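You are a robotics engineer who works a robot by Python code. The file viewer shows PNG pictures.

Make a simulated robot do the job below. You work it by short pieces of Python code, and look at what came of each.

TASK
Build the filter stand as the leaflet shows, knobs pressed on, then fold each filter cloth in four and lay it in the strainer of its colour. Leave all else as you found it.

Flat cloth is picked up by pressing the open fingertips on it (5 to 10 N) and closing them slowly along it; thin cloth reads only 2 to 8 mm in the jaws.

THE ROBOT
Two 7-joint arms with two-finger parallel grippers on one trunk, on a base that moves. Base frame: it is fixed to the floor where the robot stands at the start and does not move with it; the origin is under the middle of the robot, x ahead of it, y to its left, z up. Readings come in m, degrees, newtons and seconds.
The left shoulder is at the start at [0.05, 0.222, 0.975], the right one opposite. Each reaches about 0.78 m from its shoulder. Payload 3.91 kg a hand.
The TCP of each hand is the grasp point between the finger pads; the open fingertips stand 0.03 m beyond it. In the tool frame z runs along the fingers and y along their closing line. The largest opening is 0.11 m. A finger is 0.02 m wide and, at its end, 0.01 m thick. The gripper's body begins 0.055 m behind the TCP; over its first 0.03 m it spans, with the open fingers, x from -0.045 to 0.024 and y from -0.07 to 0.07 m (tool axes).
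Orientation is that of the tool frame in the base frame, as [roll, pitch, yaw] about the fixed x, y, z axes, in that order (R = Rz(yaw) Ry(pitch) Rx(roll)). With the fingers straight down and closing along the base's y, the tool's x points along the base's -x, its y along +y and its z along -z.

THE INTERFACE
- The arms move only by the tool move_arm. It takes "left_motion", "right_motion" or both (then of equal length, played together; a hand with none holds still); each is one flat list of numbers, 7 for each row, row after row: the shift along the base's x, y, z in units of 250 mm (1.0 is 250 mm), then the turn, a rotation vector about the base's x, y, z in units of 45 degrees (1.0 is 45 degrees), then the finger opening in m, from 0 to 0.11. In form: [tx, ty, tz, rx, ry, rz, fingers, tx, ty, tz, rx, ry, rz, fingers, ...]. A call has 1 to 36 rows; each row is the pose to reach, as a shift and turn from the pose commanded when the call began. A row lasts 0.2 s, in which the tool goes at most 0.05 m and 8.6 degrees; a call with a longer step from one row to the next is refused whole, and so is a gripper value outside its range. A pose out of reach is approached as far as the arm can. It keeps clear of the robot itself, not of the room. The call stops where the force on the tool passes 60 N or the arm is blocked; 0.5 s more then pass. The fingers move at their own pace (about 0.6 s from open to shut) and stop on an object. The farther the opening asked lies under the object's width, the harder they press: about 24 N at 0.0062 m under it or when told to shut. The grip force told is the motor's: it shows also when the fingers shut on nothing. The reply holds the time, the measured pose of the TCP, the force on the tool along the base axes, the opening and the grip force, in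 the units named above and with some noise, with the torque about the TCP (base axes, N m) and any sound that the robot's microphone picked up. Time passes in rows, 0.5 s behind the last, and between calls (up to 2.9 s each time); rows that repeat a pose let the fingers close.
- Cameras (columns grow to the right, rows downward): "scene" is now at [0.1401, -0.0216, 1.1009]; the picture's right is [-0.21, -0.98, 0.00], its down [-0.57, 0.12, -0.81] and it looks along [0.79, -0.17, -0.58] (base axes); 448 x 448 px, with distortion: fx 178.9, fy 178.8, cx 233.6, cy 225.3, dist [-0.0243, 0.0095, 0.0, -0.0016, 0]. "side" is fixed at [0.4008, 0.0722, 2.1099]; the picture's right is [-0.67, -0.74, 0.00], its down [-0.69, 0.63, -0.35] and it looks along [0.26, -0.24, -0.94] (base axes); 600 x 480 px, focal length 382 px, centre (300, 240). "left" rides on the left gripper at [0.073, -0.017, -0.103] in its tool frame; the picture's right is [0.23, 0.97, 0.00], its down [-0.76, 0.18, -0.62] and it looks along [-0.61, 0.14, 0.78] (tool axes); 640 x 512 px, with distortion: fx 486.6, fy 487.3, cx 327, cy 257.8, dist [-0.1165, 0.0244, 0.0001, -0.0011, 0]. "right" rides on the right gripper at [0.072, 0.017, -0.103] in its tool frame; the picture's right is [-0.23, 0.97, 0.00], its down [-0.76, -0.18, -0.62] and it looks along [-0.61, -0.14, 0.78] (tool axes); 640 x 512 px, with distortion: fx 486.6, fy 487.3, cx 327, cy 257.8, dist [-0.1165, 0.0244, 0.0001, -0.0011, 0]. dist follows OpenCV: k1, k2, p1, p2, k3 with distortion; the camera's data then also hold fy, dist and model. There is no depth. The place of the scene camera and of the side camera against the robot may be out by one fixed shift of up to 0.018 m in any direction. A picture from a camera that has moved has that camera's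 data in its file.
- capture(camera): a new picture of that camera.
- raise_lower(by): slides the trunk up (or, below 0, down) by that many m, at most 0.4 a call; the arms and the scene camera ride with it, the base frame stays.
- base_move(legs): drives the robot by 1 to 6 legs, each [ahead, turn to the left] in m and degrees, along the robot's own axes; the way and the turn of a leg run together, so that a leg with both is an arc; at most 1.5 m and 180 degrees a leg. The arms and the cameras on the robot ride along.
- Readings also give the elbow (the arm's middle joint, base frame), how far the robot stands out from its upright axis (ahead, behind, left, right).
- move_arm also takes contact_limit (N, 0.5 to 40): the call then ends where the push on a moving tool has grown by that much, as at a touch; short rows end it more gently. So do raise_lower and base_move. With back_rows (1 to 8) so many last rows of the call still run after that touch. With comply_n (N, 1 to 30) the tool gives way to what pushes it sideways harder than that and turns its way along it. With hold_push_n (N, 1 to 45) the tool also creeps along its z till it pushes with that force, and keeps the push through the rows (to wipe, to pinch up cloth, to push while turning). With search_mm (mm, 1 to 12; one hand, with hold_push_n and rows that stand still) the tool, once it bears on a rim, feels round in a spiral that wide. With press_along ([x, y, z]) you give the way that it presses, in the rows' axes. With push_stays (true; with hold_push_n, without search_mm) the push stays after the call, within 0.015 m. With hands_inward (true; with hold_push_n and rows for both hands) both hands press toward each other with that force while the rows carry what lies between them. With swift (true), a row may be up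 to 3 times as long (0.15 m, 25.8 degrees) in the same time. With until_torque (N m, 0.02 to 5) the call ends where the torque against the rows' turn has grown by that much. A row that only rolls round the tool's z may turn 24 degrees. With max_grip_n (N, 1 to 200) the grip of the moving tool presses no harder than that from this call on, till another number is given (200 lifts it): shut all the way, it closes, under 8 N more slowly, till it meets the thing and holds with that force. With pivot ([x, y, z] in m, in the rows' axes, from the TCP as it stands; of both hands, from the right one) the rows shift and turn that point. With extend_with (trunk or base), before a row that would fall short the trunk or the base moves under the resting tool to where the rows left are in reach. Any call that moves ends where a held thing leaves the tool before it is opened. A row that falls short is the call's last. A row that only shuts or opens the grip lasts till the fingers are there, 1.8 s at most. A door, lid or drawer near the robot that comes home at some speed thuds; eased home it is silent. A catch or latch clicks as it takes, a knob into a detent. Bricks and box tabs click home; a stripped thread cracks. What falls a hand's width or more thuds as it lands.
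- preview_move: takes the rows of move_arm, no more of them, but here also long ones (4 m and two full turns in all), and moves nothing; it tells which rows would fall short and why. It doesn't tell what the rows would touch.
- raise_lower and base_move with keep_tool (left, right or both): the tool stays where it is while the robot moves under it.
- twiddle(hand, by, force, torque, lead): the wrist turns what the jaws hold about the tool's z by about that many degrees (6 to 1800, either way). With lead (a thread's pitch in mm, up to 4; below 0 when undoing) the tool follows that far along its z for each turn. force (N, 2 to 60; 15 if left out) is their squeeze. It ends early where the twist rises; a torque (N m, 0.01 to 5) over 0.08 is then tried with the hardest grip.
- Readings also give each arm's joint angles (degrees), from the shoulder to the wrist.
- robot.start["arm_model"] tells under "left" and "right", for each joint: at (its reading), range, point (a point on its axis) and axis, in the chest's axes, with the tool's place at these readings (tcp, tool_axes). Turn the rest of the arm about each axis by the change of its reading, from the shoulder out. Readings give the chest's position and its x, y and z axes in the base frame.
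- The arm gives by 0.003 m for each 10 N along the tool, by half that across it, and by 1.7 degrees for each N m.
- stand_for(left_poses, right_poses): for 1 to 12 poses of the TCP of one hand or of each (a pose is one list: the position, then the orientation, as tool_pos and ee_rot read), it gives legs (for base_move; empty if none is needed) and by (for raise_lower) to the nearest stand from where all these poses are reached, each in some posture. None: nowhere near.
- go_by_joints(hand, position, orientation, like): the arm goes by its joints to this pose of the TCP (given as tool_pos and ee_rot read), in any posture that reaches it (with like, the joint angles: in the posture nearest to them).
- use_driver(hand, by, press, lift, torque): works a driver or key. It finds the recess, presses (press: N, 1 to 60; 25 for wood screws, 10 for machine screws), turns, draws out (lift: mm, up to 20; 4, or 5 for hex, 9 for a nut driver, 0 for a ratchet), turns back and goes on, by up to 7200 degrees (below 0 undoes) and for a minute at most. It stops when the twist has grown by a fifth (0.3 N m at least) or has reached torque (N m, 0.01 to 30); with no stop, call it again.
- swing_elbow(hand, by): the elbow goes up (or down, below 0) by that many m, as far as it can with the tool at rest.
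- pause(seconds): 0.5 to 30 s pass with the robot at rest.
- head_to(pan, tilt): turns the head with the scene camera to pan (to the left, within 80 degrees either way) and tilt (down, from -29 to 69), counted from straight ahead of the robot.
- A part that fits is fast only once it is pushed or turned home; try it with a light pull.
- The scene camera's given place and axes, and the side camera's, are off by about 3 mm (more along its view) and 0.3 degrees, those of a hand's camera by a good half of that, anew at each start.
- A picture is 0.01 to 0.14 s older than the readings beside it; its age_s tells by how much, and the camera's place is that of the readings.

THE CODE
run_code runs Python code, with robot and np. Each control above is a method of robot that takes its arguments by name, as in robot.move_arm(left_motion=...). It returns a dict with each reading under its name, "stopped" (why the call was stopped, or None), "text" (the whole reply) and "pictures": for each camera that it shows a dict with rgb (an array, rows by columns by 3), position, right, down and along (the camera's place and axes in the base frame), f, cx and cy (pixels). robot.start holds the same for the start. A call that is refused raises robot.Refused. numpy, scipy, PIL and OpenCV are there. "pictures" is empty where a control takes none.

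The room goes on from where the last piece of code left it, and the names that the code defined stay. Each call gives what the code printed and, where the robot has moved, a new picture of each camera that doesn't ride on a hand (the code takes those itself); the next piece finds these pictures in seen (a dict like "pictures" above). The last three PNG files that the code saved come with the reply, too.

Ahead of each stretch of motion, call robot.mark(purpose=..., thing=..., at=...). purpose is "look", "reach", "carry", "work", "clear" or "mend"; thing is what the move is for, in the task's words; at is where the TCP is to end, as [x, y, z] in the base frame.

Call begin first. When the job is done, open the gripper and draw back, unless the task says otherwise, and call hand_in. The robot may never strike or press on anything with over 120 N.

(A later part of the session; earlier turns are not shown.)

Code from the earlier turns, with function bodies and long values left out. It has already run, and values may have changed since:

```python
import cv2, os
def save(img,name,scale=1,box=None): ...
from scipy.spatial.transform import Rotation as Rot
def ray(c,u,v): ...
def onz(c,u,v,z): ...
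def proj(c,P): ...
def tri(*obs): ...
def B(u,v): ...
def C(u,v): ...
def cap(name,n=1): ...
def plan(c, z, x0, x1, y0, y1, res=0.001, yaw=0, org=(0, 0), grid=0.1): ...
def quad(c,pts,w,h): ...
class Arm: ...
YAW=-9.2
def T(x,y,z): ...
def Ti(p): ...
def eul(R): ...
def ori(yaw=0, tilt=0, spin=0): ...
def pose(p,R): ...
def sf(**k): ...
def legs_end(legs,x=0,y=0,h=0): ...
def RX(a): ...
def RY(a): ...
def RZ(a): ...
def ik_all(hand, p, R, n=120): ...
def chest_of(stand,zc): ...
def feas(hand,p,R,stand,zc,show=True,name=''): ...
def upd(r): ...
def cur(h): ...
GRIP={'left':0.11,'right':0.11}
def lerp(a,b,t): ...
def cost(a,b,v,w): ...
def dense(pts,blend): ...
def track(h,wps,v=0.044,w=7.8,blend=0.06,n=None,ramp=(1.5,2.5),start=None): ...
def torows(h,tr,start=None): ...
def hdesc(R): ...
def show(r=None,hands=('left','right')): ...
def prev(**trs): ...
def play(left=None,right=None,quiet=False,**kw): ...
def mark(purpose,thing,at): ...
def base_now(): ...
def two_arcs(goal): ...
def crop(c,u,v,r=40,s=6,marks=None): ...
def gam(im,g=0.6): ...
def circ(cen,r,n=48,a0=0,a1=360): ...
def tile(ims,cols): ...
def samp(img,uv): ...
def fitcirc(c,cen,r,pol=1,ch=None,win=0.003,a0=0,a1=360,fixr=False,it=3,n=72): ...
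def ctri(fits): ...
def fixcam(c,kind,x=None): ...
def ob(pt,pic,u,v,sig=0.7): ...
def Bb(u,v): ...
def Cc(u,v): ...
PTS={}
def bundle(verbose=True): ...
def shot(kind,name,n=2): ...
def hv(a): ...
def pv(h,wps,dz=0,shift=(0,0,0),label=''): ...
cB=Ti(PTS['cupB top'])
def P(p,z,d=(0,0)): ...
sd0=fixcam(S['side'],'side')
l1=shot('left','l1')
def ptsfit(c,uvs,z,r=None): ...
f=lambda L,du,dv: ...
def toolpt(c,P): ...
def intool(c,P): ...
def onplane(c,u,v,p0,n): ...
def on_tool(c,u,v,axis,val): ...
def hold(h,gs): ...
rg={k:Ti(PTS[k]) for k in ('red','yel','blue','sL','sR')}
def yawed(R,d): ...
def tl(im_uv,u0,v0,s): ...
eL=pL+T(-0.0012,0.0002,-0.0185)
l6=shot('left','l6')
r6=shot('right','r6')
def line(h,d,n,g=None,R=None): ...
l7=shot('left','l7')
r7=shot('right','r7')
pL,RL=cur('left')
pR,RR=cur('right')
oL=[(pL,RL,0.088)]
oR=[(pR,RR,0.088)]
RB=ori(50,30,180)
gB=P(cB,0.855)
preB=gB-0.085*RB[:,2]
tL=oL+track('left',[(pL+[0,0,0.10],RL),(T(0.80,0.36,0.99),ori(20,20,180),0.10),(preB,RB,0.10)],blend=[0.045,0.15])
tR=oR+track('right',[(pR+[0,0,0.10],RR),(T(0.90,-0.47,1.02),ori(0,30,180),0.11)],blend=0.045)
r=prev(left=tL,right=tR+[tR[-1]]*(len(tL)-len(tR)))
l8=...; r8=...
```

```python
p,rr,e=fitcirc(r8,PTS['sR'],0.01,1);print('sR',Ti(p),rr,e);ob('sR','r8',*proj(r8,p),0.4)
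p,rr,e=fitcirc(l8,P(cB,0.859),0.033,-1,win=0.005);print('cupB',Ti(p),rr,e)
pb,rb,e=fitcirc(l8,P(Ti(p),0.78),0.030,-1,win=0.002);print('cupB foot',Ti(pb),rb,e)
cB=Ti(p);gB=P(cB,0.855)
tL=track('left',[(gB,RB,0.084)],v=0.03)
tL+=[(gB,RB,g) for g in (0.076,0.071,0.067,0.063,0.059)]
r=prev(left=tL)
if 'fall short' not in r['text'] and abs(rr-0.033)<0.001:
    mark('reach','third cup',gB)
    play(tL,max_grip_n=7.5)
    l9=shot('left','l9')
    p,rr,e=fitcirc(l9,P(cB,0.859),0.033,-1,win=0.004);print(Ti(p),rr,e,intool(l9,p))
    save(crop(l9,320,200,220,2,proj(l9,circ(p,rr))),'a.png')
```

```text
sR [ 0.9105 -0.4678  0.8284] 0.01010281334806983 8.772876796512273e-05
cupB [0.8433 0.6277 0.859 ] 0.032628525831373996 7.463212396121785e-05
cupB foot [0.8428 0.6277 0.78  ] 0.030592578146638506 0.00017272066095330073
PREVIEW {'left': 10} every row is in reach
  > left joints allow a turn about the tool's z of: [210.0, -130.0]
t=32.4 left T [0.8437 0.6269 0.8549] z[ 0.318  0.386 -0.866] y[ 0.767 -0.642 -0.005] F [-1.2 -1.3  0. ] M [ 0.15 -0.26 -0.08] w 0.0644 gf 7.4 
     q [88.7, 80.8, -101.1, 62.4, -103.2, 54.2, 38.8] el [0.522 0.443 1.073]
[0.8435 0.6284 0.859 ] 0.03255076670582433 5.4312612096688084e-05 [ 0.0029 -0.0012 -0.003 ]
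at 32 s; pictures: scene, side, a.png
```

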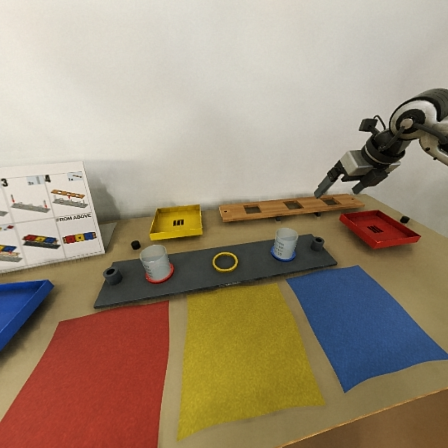

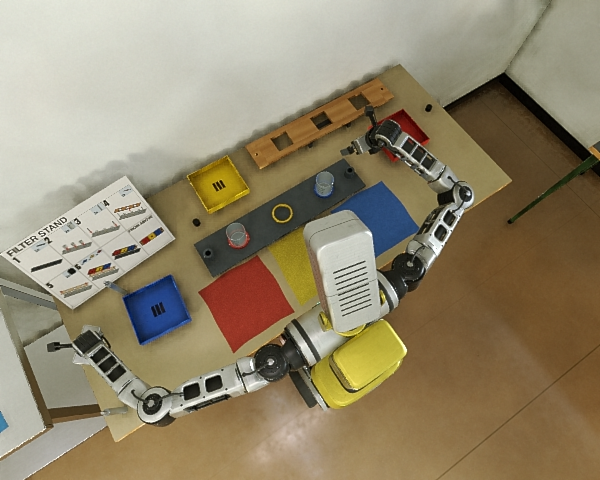

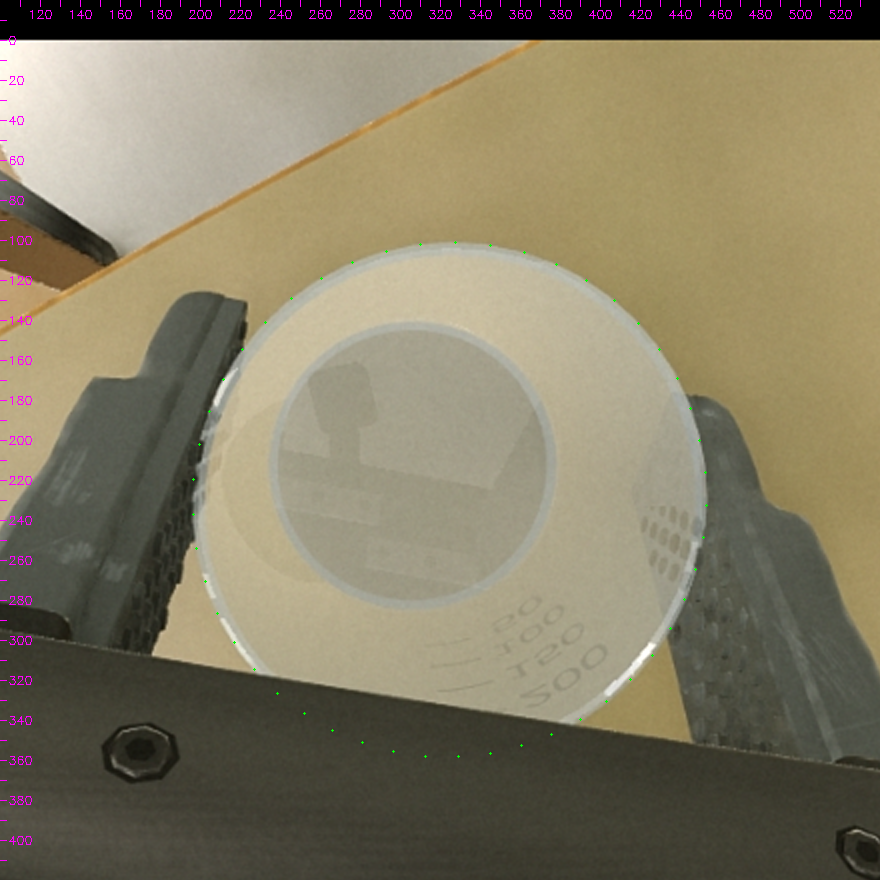

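```python
pL,RL=cur('left');off=pL-P(Ti(p),0.779)   # TCP relative to the cup's foot
dy=-75
aL=P(rg['yel'],0.8004+0.012,(-0.001,0))+RZ(np.radians(dy))@off
tL=track('left',[(pL+T(-0.01,-0.01,0.08),RL),(T(0.80,0.35,0.94),yawed(RL,-25)),(T(0.80,-0.02,0.94),yawed(RL,-65)),(aL+[0,0,0.04],yawed(RL,dy)),(aL,yawed(RL,dy))],blend=[0.05,0.12,0.1,0.03])
r=prev(left=tL)
if 'fall short' not in r['text']:
    mark('carry','third cup',aL)
    play(tL)
    l10=shot('left','l10');c=l10
    p,rr,e=fitcirc(c,PTS['yel'],0.038,-1,(1,1,-2));print('ring',Ti(p),rr,e)
    pt,rt,e=fitcirc(c,toolpt(c,[0.0029,-0.0012,-0.003])[0],0.033,-1,win=0.003);print('top',Ti(pt),rt,e,intool(c,pt))
    pb,rb,e=fitcirc(c,pt-[0,0,0.079],0.030,0,win=0.002);print('foot',Ti(pb),rb,e)
    save(crop(l10,320,200,170,3,np.vstack([proj(c,circ(p,rr)),proj(c,circ(pb,rb))])),'a.png')
```

```text
PREVIEW {'left': 23} every row is in reach
  > left joints allow a turn about the tool's z of: [240.0, -140.0]
t=37.6 left T [ 0.9116 -0.1561  0.8878] z[ 0.454 -0.205 -0.867] y[-0.423 -0.906 -0.008] F [-0.5 -0.9  0.7] M [ 0.33 -0.07  0.23] w 0.0644 gf 6.7 
     q [91.2, 5.6, -96.2, 85.2, -114.6, 68.1, 60.8] el [0.753 0.161 1.082]
ring [ 0.9141 -0.1559  0.8004] 0.037776195684578864 8.271329919464423e-05
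top [ 0.912  -0.1558  0.8919] 0.032608469906206944 2.695528715922375e-05 [ 0.0023 -0.0005 -0.0034]
foot [ 0.9118 -0.1556  0.8129] 0.029558903831850808 5.7941547977417504e-05
at 38 s; pictures: scene, side, a.png
```

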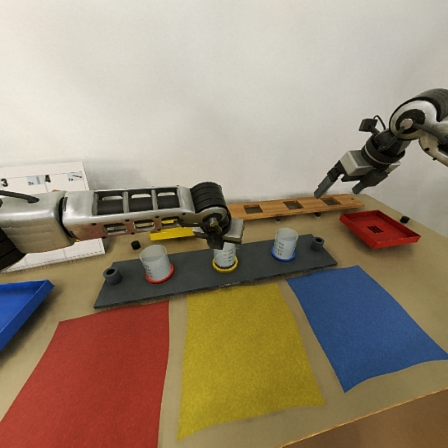

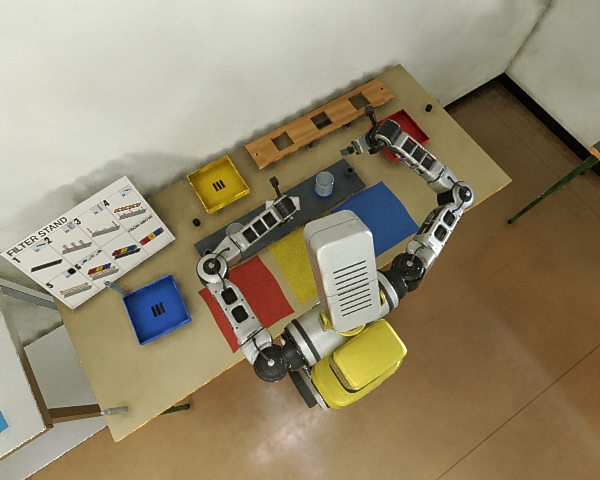

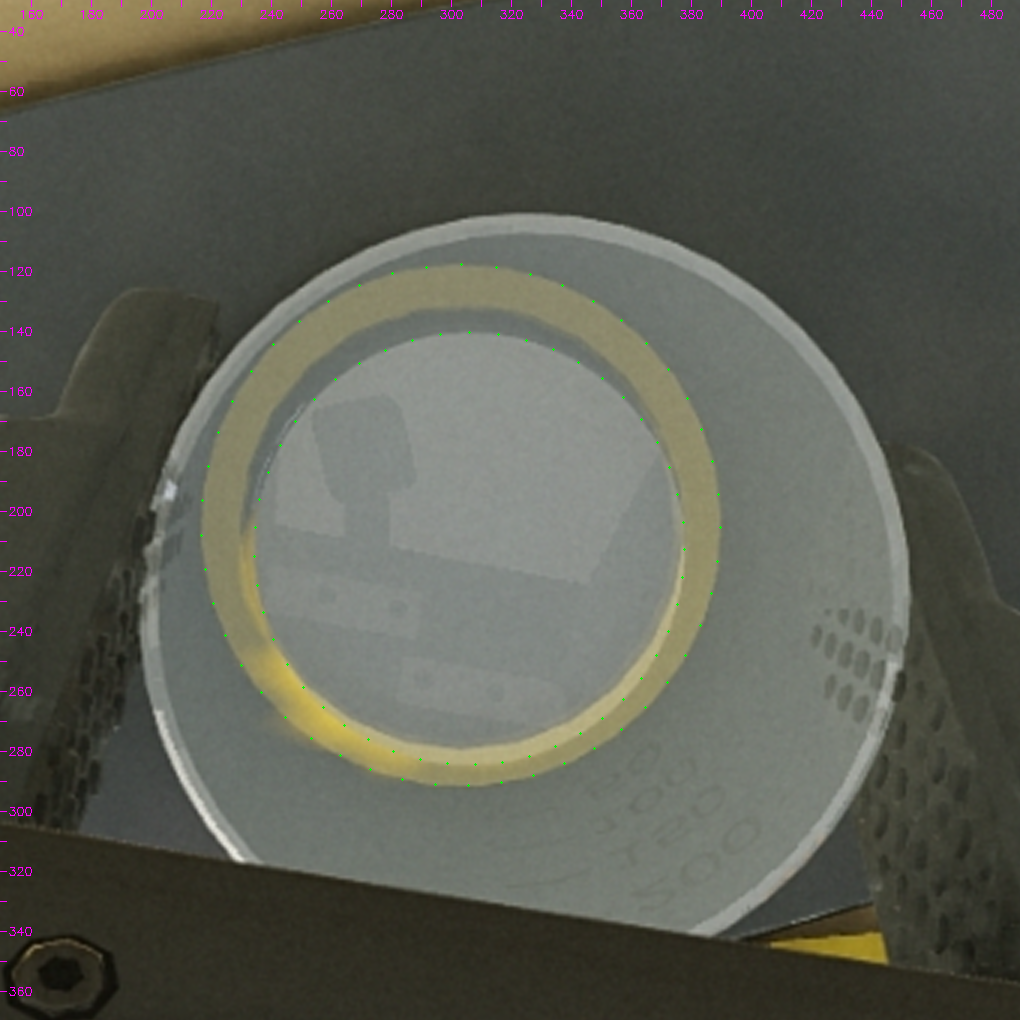

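```python
ob('yel','l10',*proj(l10,p),0.5)
pL,RL=cur('left')
tL=[(pL+T(0.0022,-0.0003,dz),RL,GRIP['left']) for dz in (-0.005,-0.010,-0.015,-0.018,-0.0205)]
mark('carry','third cup',tL[-1][0])
play(tL,contact_limit=5)
l11=shot('left','l11')
save(crop(l11,320,200,170,2),'a.png')
save(crop(l1,485,305,50,10)[::-1,::-1],'b.png')
```

```text
> left joints allow a turn about the tool's z of: [240.0, -140.0]
t=38.9 left T [ 0.914  -0.157   0.8698] z[ 0.456 -0.208 -0.865] y[-0.424 -0.906 -0.006] F [-0.6 -0.1  4.2] M [ 0.29 -0.05  0.25] w 0.0644 gf 6.7 
     q [89.2, 5.1, -97.4, 84.0, -116.4, 66.3, 61.1] el [0.753 0.158 1.072]
at 39 s; pictures: scene, side, a.png, b.png
```

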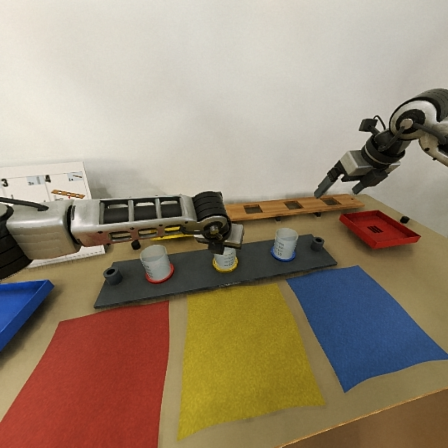

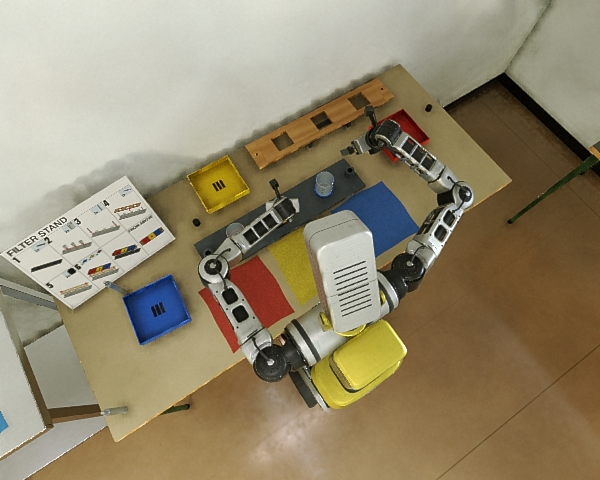

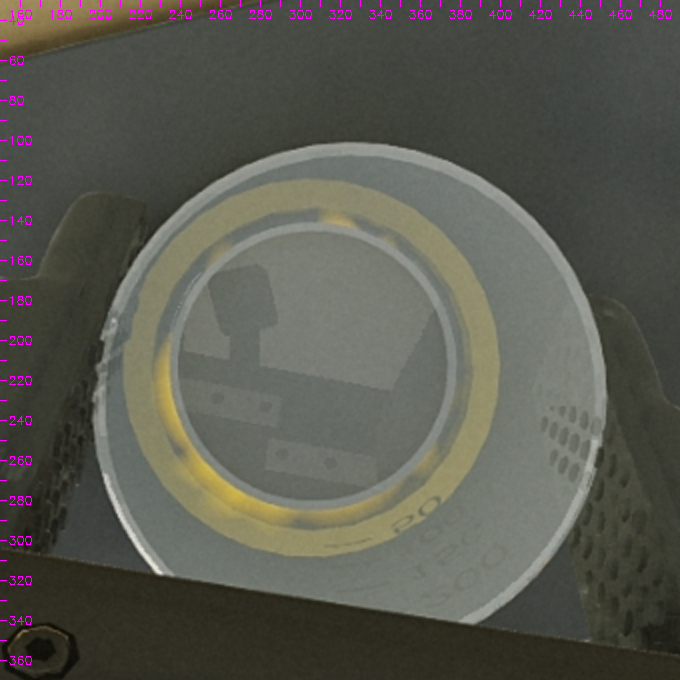

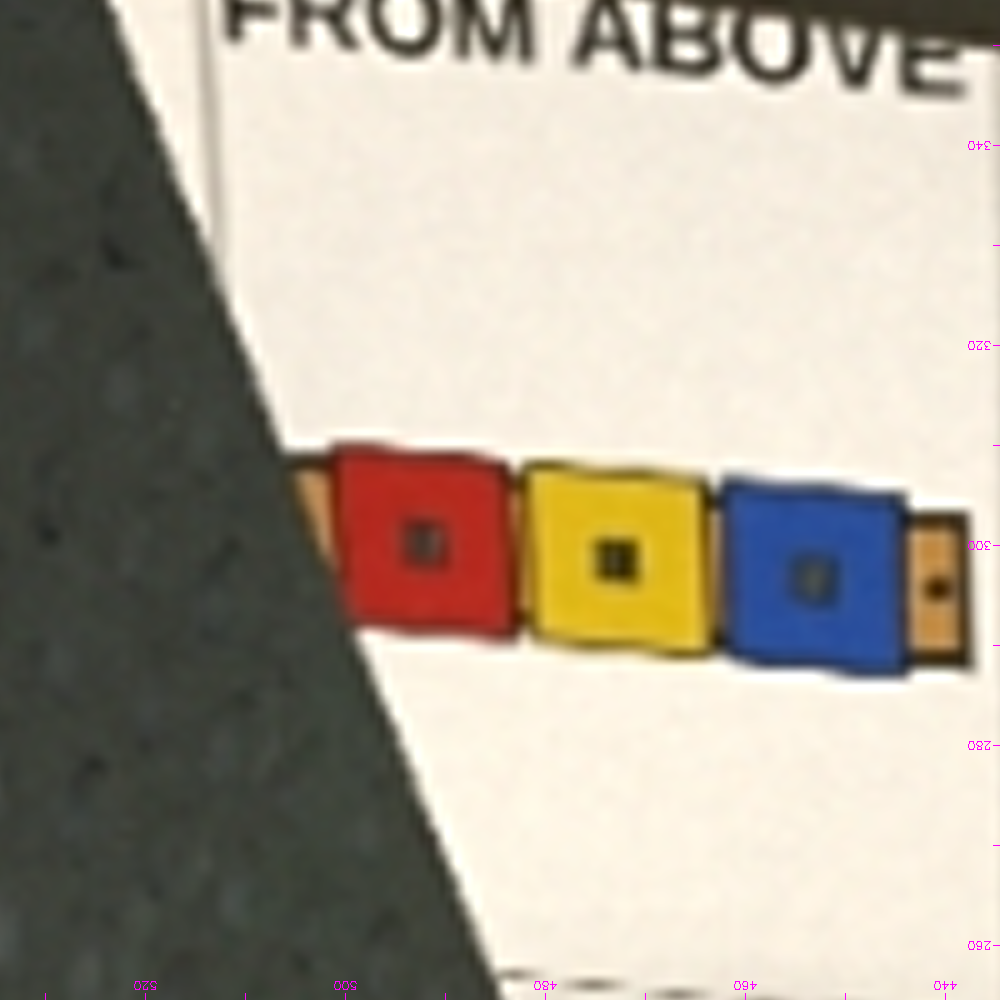

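```python
pL,RL=cur('left')
p1=Ti(PTS['post1 top']);RP=ori(30,16,180)
pre=P(p1,0.975,-0.015*hv(30))
GRIP['left']=0.088
tL=[(pL,RL,0.088)]+track('left',[(pL-0.05*RL[:,2]+[0,0,0.05],RL),(T(0.87,0.2,1.0),ori(10,22,180),0.07),(pre,RP,0.05)],blend=[0.05,0.15])
r=prev(left=tL)
if 'fall short' not in r['text']:
    mark('reach','post',pre)
    play(tL)
    l12=shot('left','l12');s12=shot('scene','s12')
    save(l12,'a.png',2)
```

```text
PREVIEW {'left': 20} every row is in reach
  > left joints allow a turn about the tool's z of: [190.0, -140.0]
t=44.0 left T [0.951  0.4649 0.9731] z[ 0.235  0.135 -0.963] y[ 0.498 -0.867  0.   ] F [ 0.2 -2.1  0.1] M [0.33 0.   0.07] w 0.0502 gf 0.0 
     q [100.9, 58.4, -91.7, 53.5, -96.5, 85.2, 24.7] el [0.625 0.395 1.109]
at 44 s; pictures: scene, side, a.png
```

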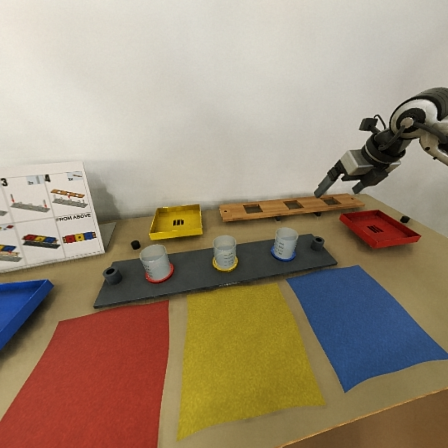

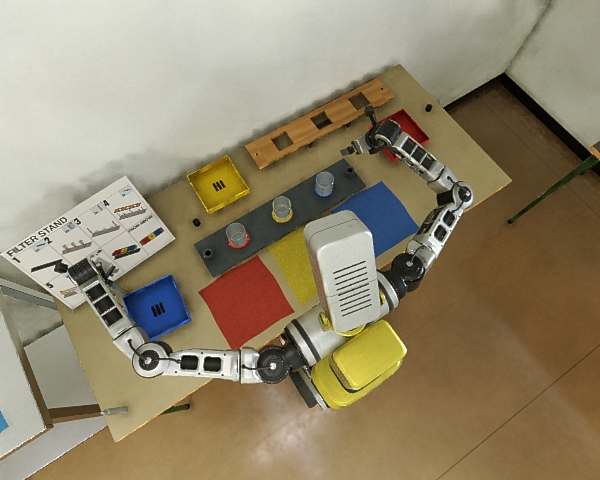

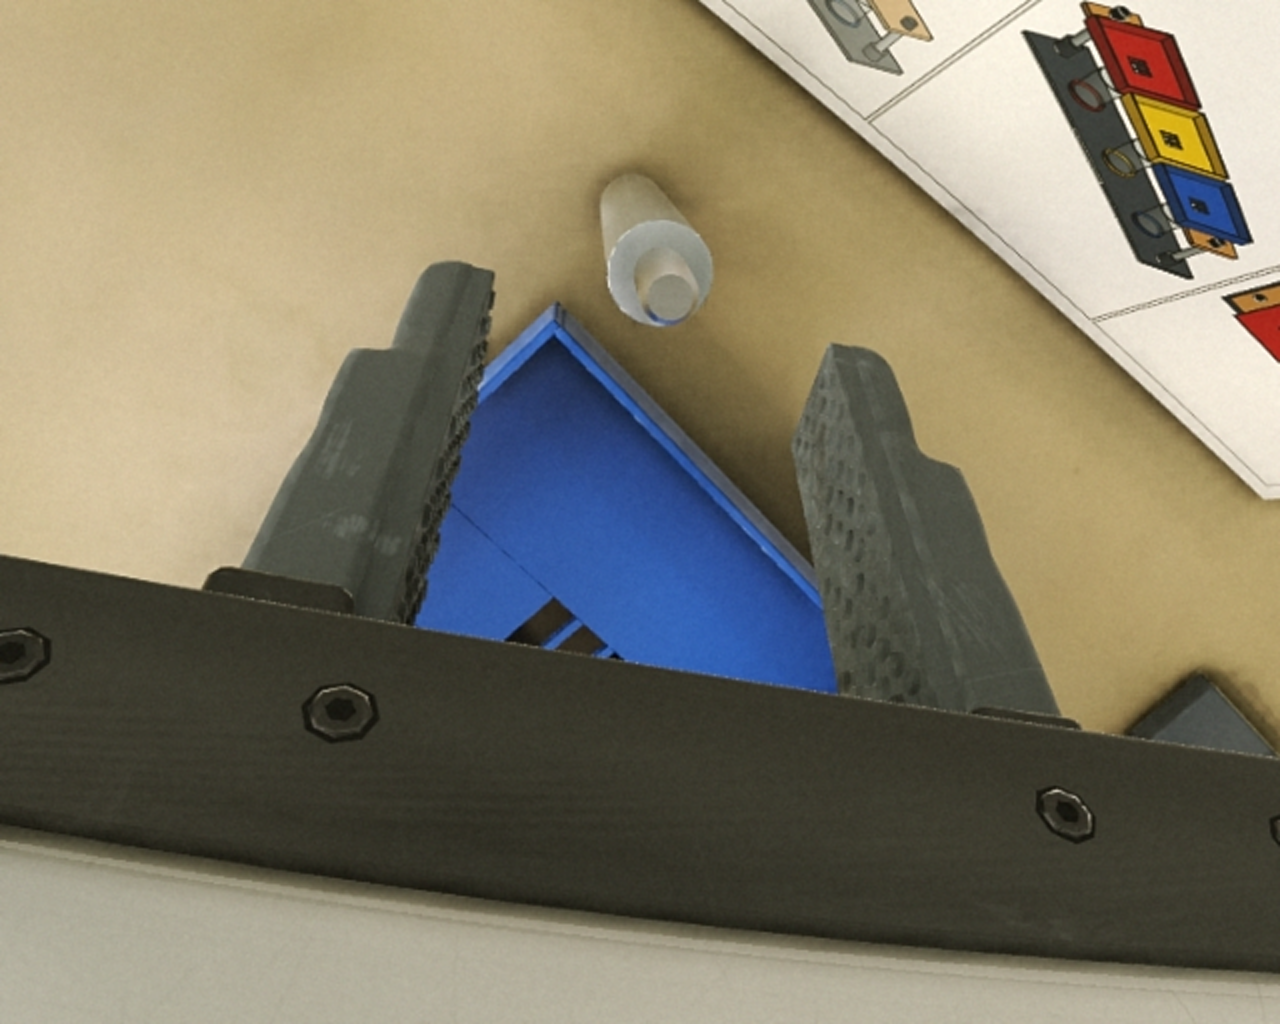

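```python
c=l12
sh=tl([(607,272),(660,220),(713,272),(622,236),(698,236),(625,311),(700,305)],0,0,2)
tp=tl([(648,298),(672,274),(696,296),(672,320)],0,0,2)
ft=tl([(600,205),(633,174),(610,183),(655,181)],0,0,2)
for z in (0.89,0.9,0.91): p,rr,e=ptsfit(c,sh,z);p,rr,e=fitcirc(c,p,rr,0,win=0.0008);print('shoulder',Ti(p),rr,e)
for z in (0.91,0.92,0.93): p,rr,e=ptsfit(c,tp,z);print('tip',Ti(p),rr,e)
p,rr,e=ptsfit(c,ft,0.779,0.0095);print('foot',Ti(p),rr,e)
p,rr,e=ptsfit(c,ft,0.779);print('foot',Ti(p),rr,e)
print(Ti(onz(l8,*tl([(752,327)],0,0,1.25)[0],0.779)))
save(crop(c,328,127,50,10),'a.png')
im=crop(c,570,70,80,7);M=cv2.getRotationMatrix2D((560,560),38,1);save(cv2.warpAffine(im,M,(1120,1120)),'b.png')
```

```text
shoulder [0.964  0.4691 0.89  ] 0.010814590799312594 0.00011745798269188081
shoulder [0.9647 0.4707 0.9   ] 0.010259048818826874 0.00010243561924730494
shoulder [0.9655 0.4723 0.91  ] 0.009711260018127322 0.00010407241796979373
tip [0.9637 0.4675 0.91  ] 0.004381694610577632 9.647694980736629e-05
tip [0.9645 0.4694 0.92  ] 0.004139287625182879 9.113958803665372e-05
tip [0.9653 0.4712 0.93  ] 0.0038968806397881167 8.58022262753542e-05
foot [0.9658 0.4722 0.779 ] 0.0095 0.0005331697318665136
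foot [0.9652 0.4709 0.779 ] 0.010598835186961135 0.00010940559080519809
[0.9695 0.4679 0.779 ]
at 44 s; pictures: a.png, b.png
```

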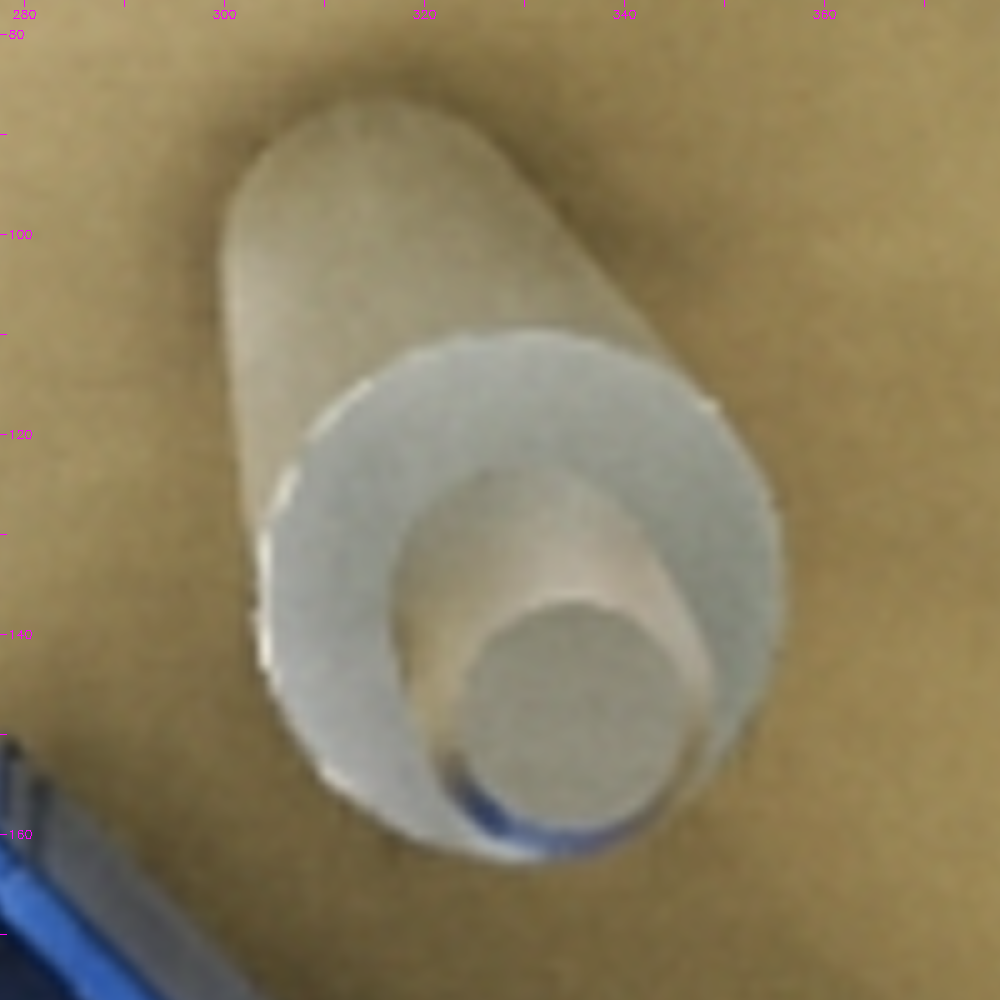

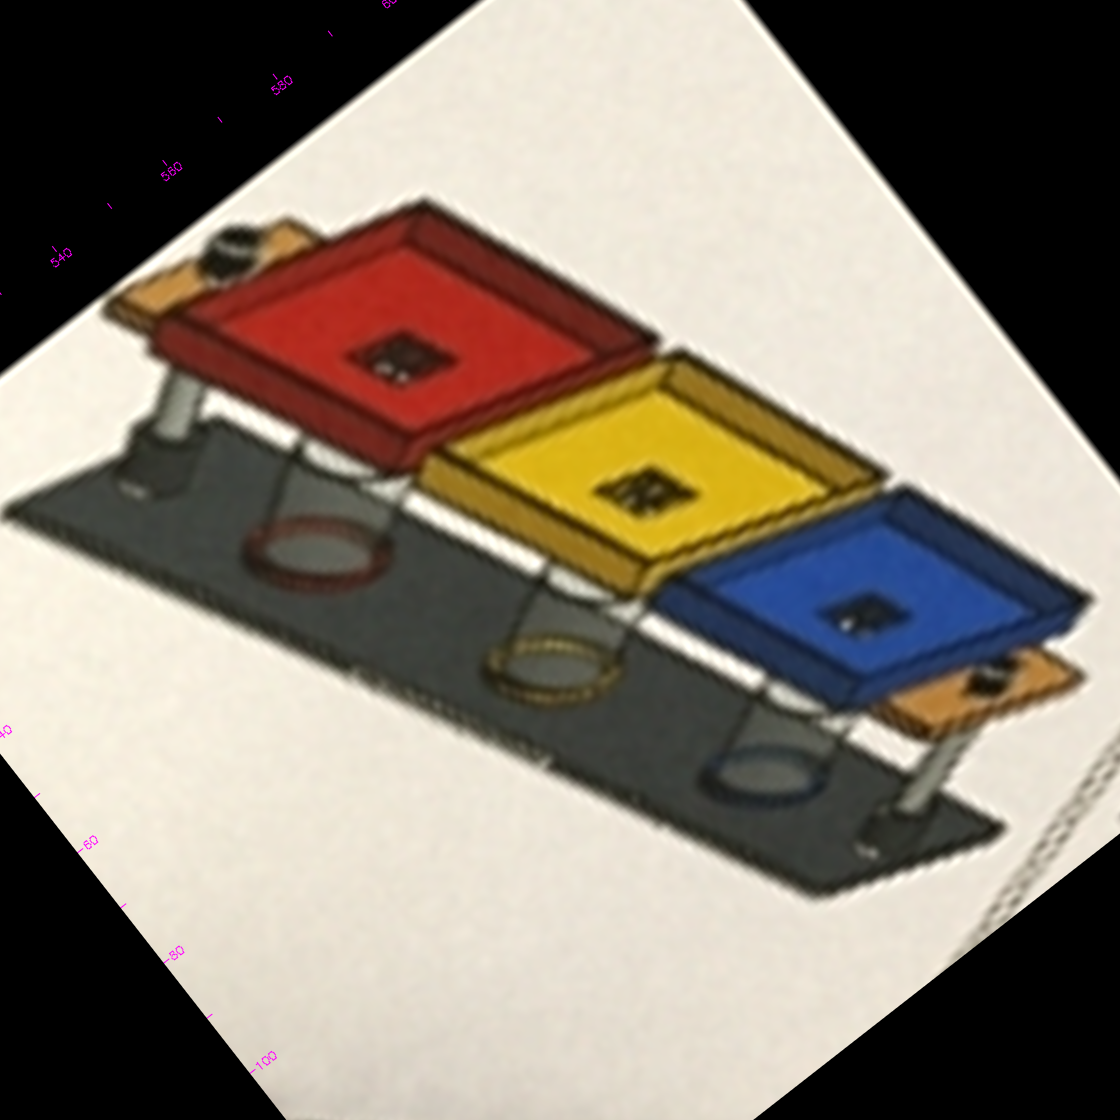

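```python
p1=np.array([0.965,0.4713]);g=P(p1,0.888)
tL=track('left',[(P(p1,0.945),RP,0.045),(g,RP,0.036)],v=0.03,blend=0.02)
tL+=[(g,RP,x) for x in (0.029,0.025,0.022,0.019,0.015)]
r=prev(left=tL)
if 'fall short' not in r['text']:
    mark('reach','post',g)
    play(tL,max_grip_n=7.5)
    l13=shot('left','l13')
    save(crop(l13,330,220,130,4),'a.png')
```

```text
PREVIEW {'left': 10} every row is in reach
  > left joints allow a turn about the tool's z of: [190.0, -140.0]
t=47.0 left T [0.9649 0.4717 0.8877] z[ 0.241  0.141 -0.96 ] y[ 0.506 -0.863  0.   ] F [-0.1 -0.4 -0.2] M [ 0.18 -0.05  0.11] w 0.0198 gf 6.2 
     q [90.1, 56.5, -91.9, 49.4, -95.4, 73.8, 24.4] el [0.636 0.39  1.076]
at 47 s; pictures: scene, side, a.png
```

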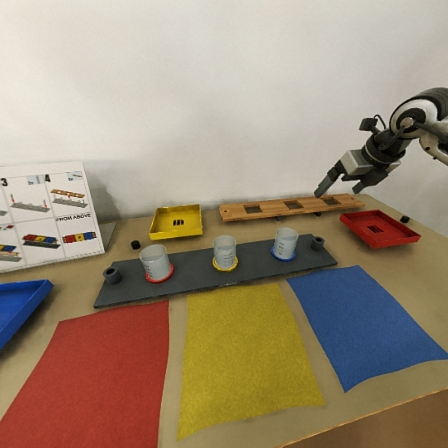

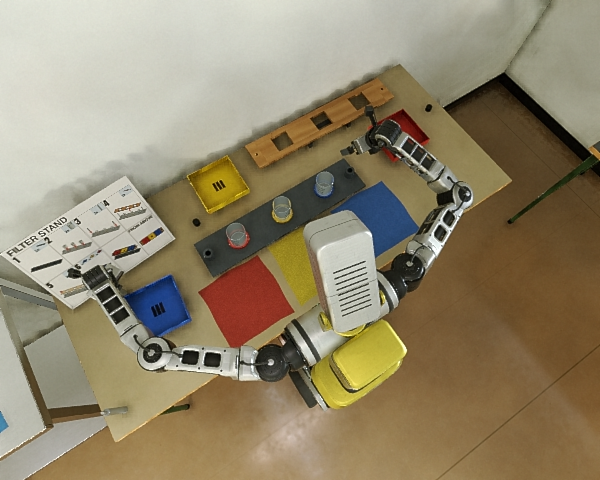

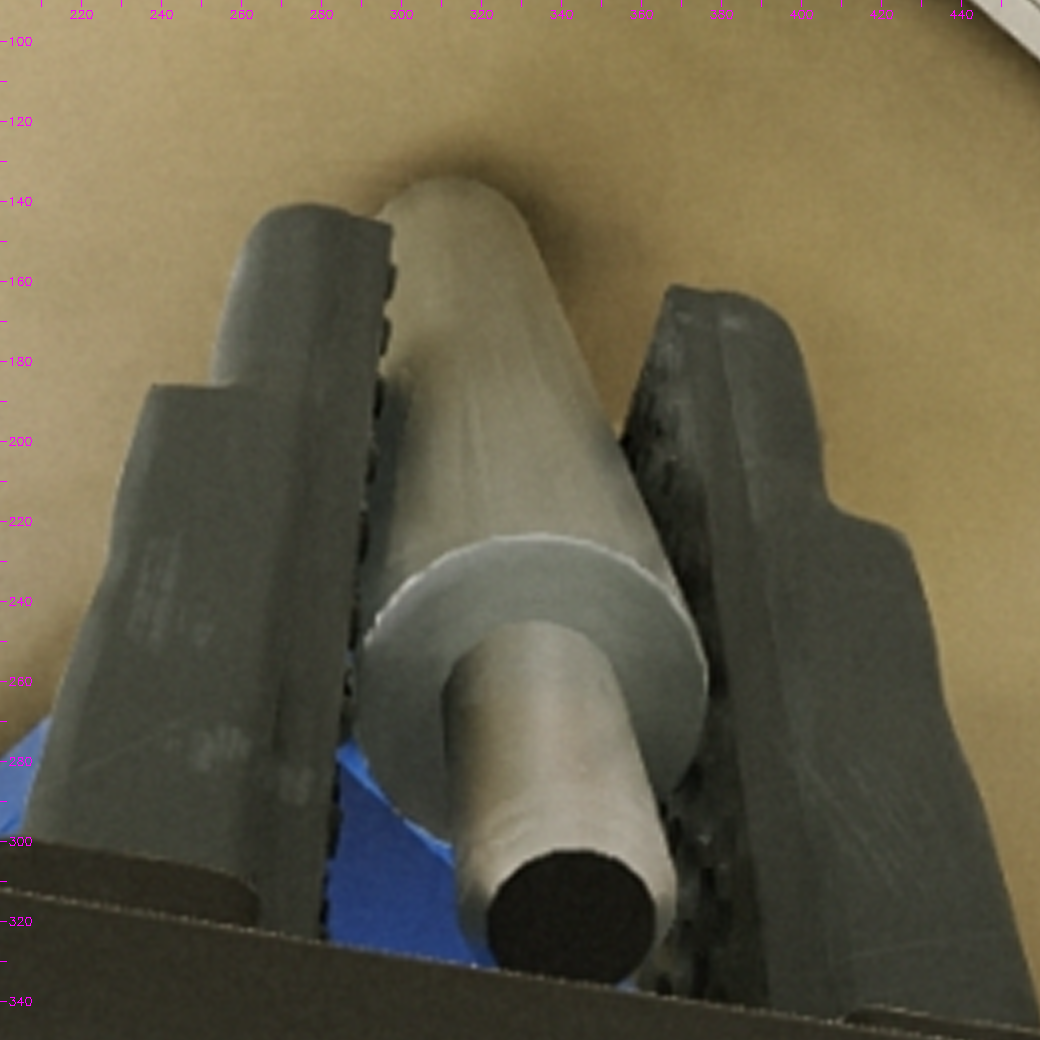

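```python
c=l13
sh13=tl([(357,690),(535,533),(708,680),(410,578),(655,578),(400,800),(680,785)],200,90,4)
tp13=tl([(487,920),(572,849),(655,918),(512,868),(632,870)],200,90,4)
ft13=tl([(380,212),(410,185),(455,176),(500,188),(525,215)],200,90,4)
a=ptsfit(l12,sh,0.904)[0];b=ptsfit(c,sh13,0.904);print('sh',Ti(b[0]),b[1:],Ti(ctri([(l12,a),(c,b[0])])[0]))
a=ptsfit(l12,tp,0.93)[0];b=ptsfit(c,tp13,0.93);print('tip',Ti(b[0]),b[1:],Ti(ctri([(l12,a),(c,b[0])])[0]))
b=ptsfit(c,ft13,0.779,0.01);print('foot',Ti(b[0]),b[1:]);foot1=intool(c,b[0]);print(foot1)
pL,RL=cur('left');dy=-32;R2=yawed(RL,dy)
aL=P(rg['sL'],0.8284+0.006,(-0.0005,0))-R2@foot1
GRIP['left']=0.0
tL=[(pL,RL,0.0)]+track('left',[(pL+[0,0,0.085],RL),(aL+[0,0,0.028],R2),(aL,R2)],blend=[0.05,0.025])
r=prev(left=tL)
if 'fall short' not in r['text']:
    mark('carry','post',aL)
    play(tL,max_grip_n=200)
    l14=shot('left','l14');c=l14
    save(gam(crop(l14,320,170,90,6,np.vstack([proj(c,circ(PTS['sL'],0.018)),proj(c,circ(toolpt(c,foot1)[0],0.01,24))]))),'a.png')
```

```text
sh [0.9641 0.4714 0.904 ] (np.float64(0.010085726234148603), np.float64(0.00020105805487367727)) [0.9649 0.4718 0.9061]
tip [0.9642 0.4719 0.93  ] (np.float64(0.0037997811278459464), np.float64(0.00010087763046010608)) [0.9649 0.4718 0.9309]
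foot [0.9652 0.4726 0.779 ] (0.01, np.float64(0.00017282835626407367))
[-0.0297 -0.0005  0.1046]
PREVIEW {'left': 13} every row is in reach
  > left joints allow a turn about the tool's z of: [220.0, -120.0]
t=50.0 left T [0.9134 0.1526 0.943 ] z[ 0.284 -0.009 -0.959] y[-0.027 -1.     0.002] F [ 0.1 -0.6 -1.8] M [ 0.06 -0.05  0.05] w 0.0194 gf 24.0 
     q [97.2, 49.3, -90.7, 100.0, -97.0, 83.0, 49.7] el [0.662 0.365 1.104]
at 50 s; pictures: scene, side, a.png
```

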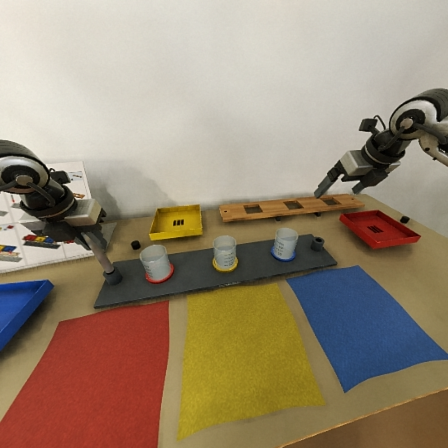

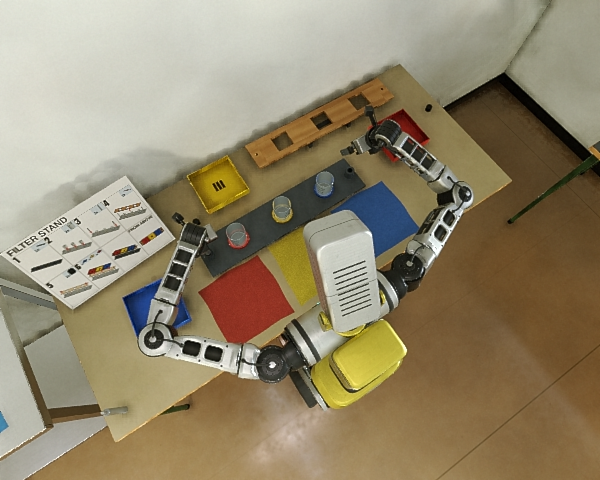

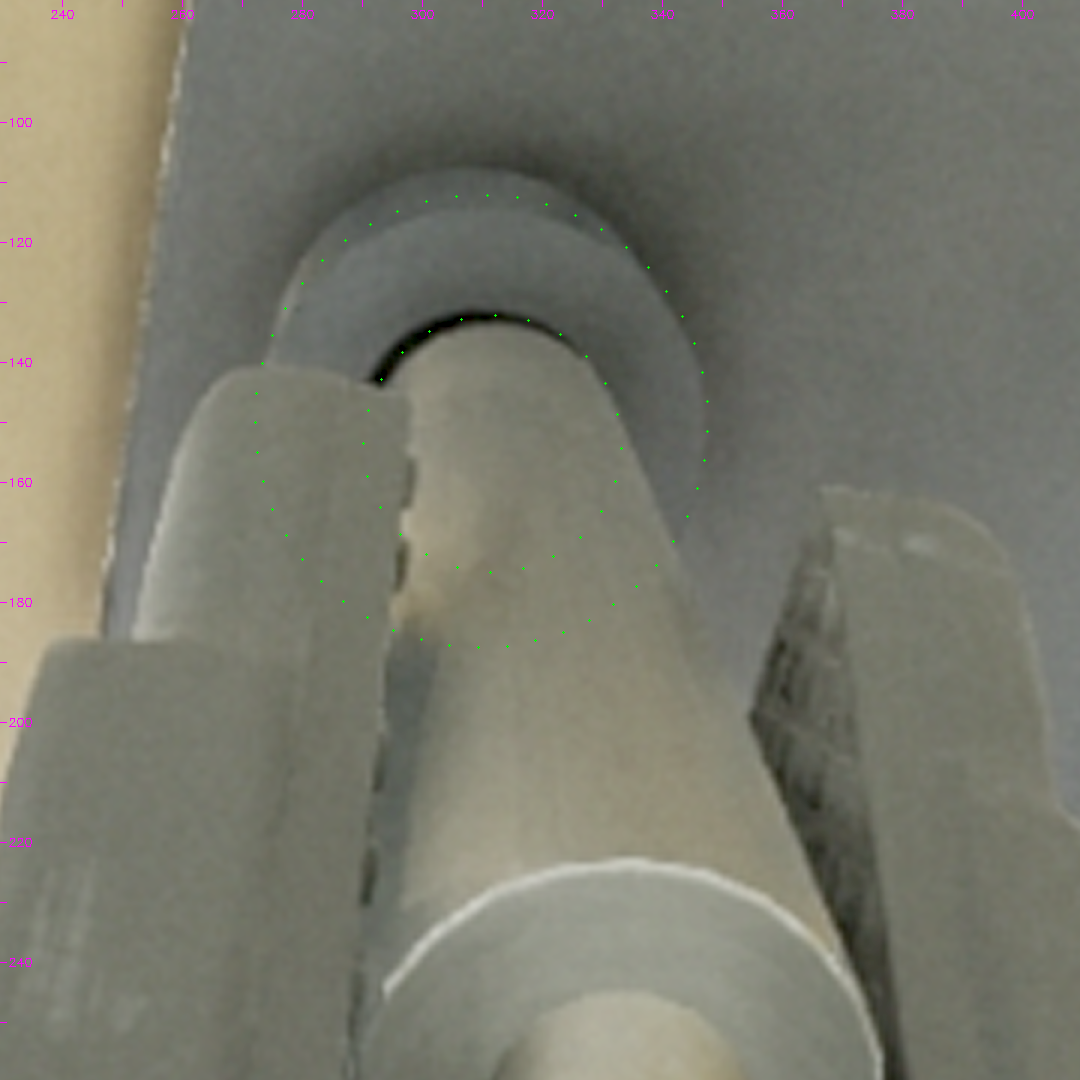

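```python
c=l14;zf=toolpt(c,foot1)[0][2]
a0=YAW-2
ph,rh,e=fitcirc(c,PTS['sL'],0.0103,1,None,a0=a0-15,a1=a0+55,fixr=True,win=0.001);print('hole',Ti(ph),rh,e)
ph2=ptsfit(c,tl([(371,380),(420,330),(480,311),(540,320)],230,80,6),0.8284,0.0103);print('hole',Ti(ph2[0]),ph2[1:])
po=ptsfit(c,tl([(266,362),(320,265),(400,220),(480,206),(560,218),(640,268),(700,370)],230,80,6),0.8284);print('outer',Ti(po[0]),po[1:])
pf=ptsfit(c,tl([(383,385),(430,337),(490,320),(550,332),(585,358)],230,80,6),zf,0.01);print('foot',Ti(pf[0]),pf[1:],'pred',Ti(toolpt(c,foot1)[0]))
psh=ptsfit(c,sh13,zf+0.127,0.0099);print('shoulder',Ti(psh[0]),psh[1:])
```

```text
hole [0.9138 0.1534 0.8284] 0.0103 6.459502326070426e-05
hole [0.9139 0.1529 0.8284] (0.0103, np.float64(8.739698766773926e-05))
outer [0.9141 0.1535 0.8284] (np.float64(0.018104212559886236), np.float64(0.0003034390579347672))
foot [0.9143 0.1527 0.8343] (0.01, np.float64(5.0331253012091126e-05)) pred [0.9146 0.1529 0.8343]
shoulder [0.9129 0.1525 0.9613] (0.0099, np.float64(0.00023967837318821655))
at 50 s; pictures: none, as the robot has not moved
```

```python
def about(p,R,piv,rv):
    Q=Rot.from_rotvec(np.radians(T(*rv))).as_matrix();return piv+Q@(p-piv),Q@R
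pL,RL=cur('left');ft_=toolpt(l14,foot1)[0]
p2,R2=about(pL,RL,ft_,(0,0.4,0));p2=p2+T(-0.0003,0.0006,0)
tL=[(p2+[0,0,-d],R2,0.0) for d in (0.002,0.005,0.008,0.013,0.018,0.023,0.028,0.033,0.037,0.040,0.043)]
mark('carry','post',tL[-1][0])
play(tL,contact_limit=7)
l15=shot('left','l15');print('foot z',toolpt(l15,foot1)[0][2])
save(gam(crop(l15,320,200,130,4)),'a.png')
```

```text
> left joints allow a turn about the tool's z of: [220.0, -120.0]
t=52.5 left T [0.9138 0.1532 0.9027] z[ 0.277 -0.007 -0.961] y[-0.026 -1.     0.   ] F [-1.8 -1.1  3.2] M [ 0.29 -0.23  0.2 ] w 0.0194 gf 24.0 
     q [92.8, 49.4, -92.4, 100.2, -100.6, 79.0, 50.5] el [0.664 0.365 1.087]
foot z 0.7939989919928031
at 52 s; pictures: scene, side, a.png
```

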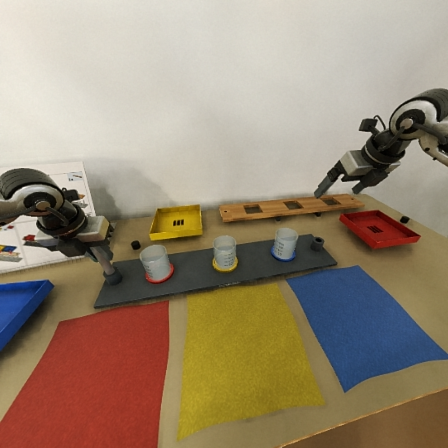

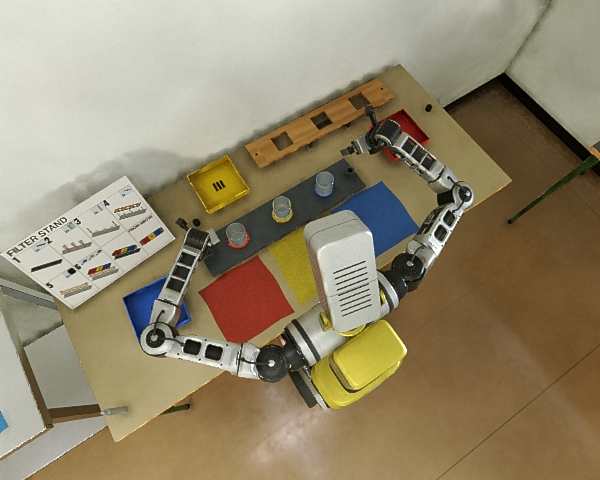

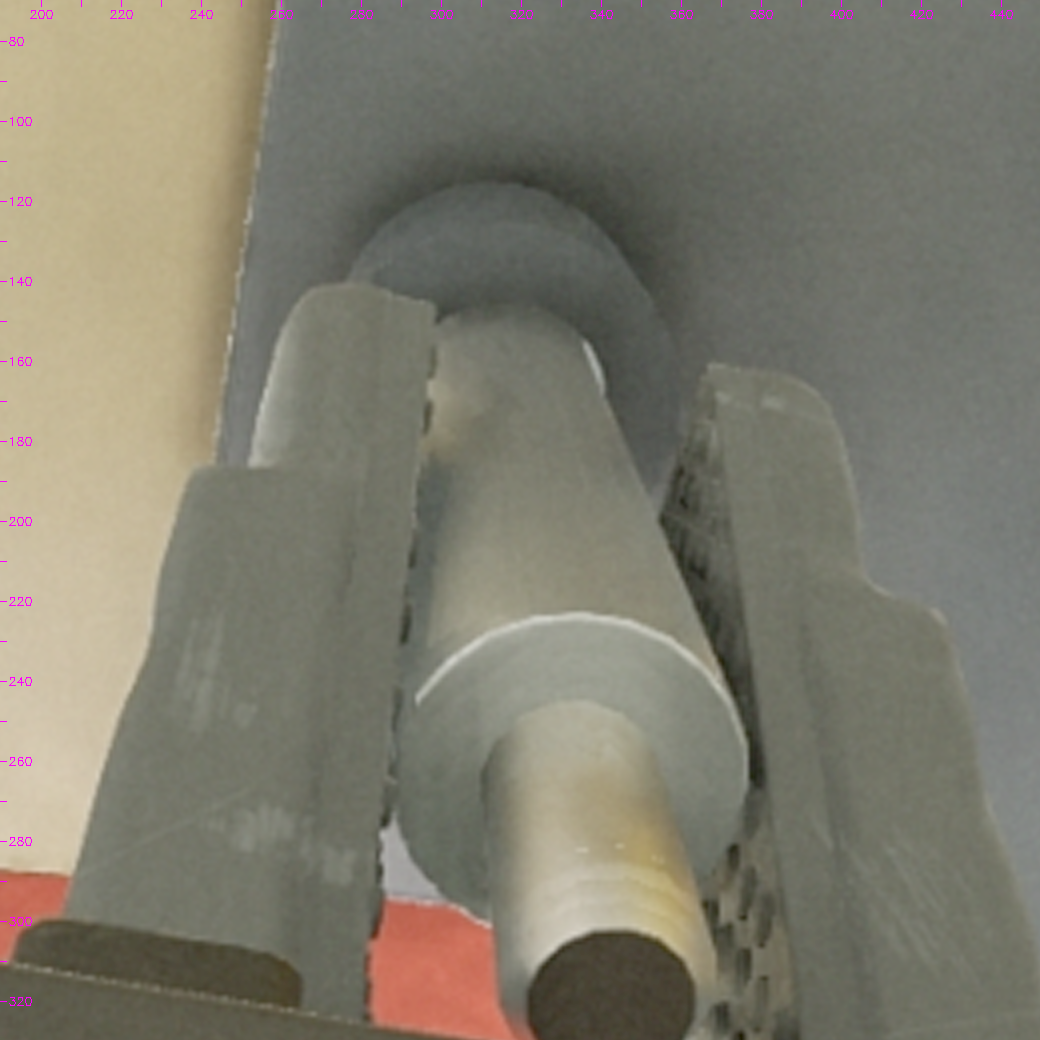

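```python
mark('work','post',cur('left')[0]-[0,0,0.002])
play(line('left',[0,0,-0.006],3),contact_limit=12)
l16=shot('left','l16');print('foot z',toolpt(l16,foot1)[0][2])
save(gam(crop(l16,320,200,130,4)),'a.png')
print(Ti(onz(sd0,*Cc(372,1079)[1:],0.779)),Ti(onz(sd0,*Cc(303,1089)[1:],0.93)))
```

```text
> left joints allow a turn about the tool's z of: [220.0, -120.0]
t=53.4 left T [0.9135 0.153  0.9026] z[ 0.281 -0.006 -0.96 ] y[-0.026 -1.    -0.002] F [-3.1 -0.1 14.1] M [ 0.39 -0.07  0.19] w 0.0194 gf 23.7 
     q [92.6, 49.4, -92.3, 100.2, -100.8, 79.0, 50.5] el [0.664 0.365 1.087]
foot z 0.7939024123328153
[0.6181 0.6311 0.779 ] [0.6182 0.6311 0.93  ]
at 53 s; pictures: scene, side, a.png
```

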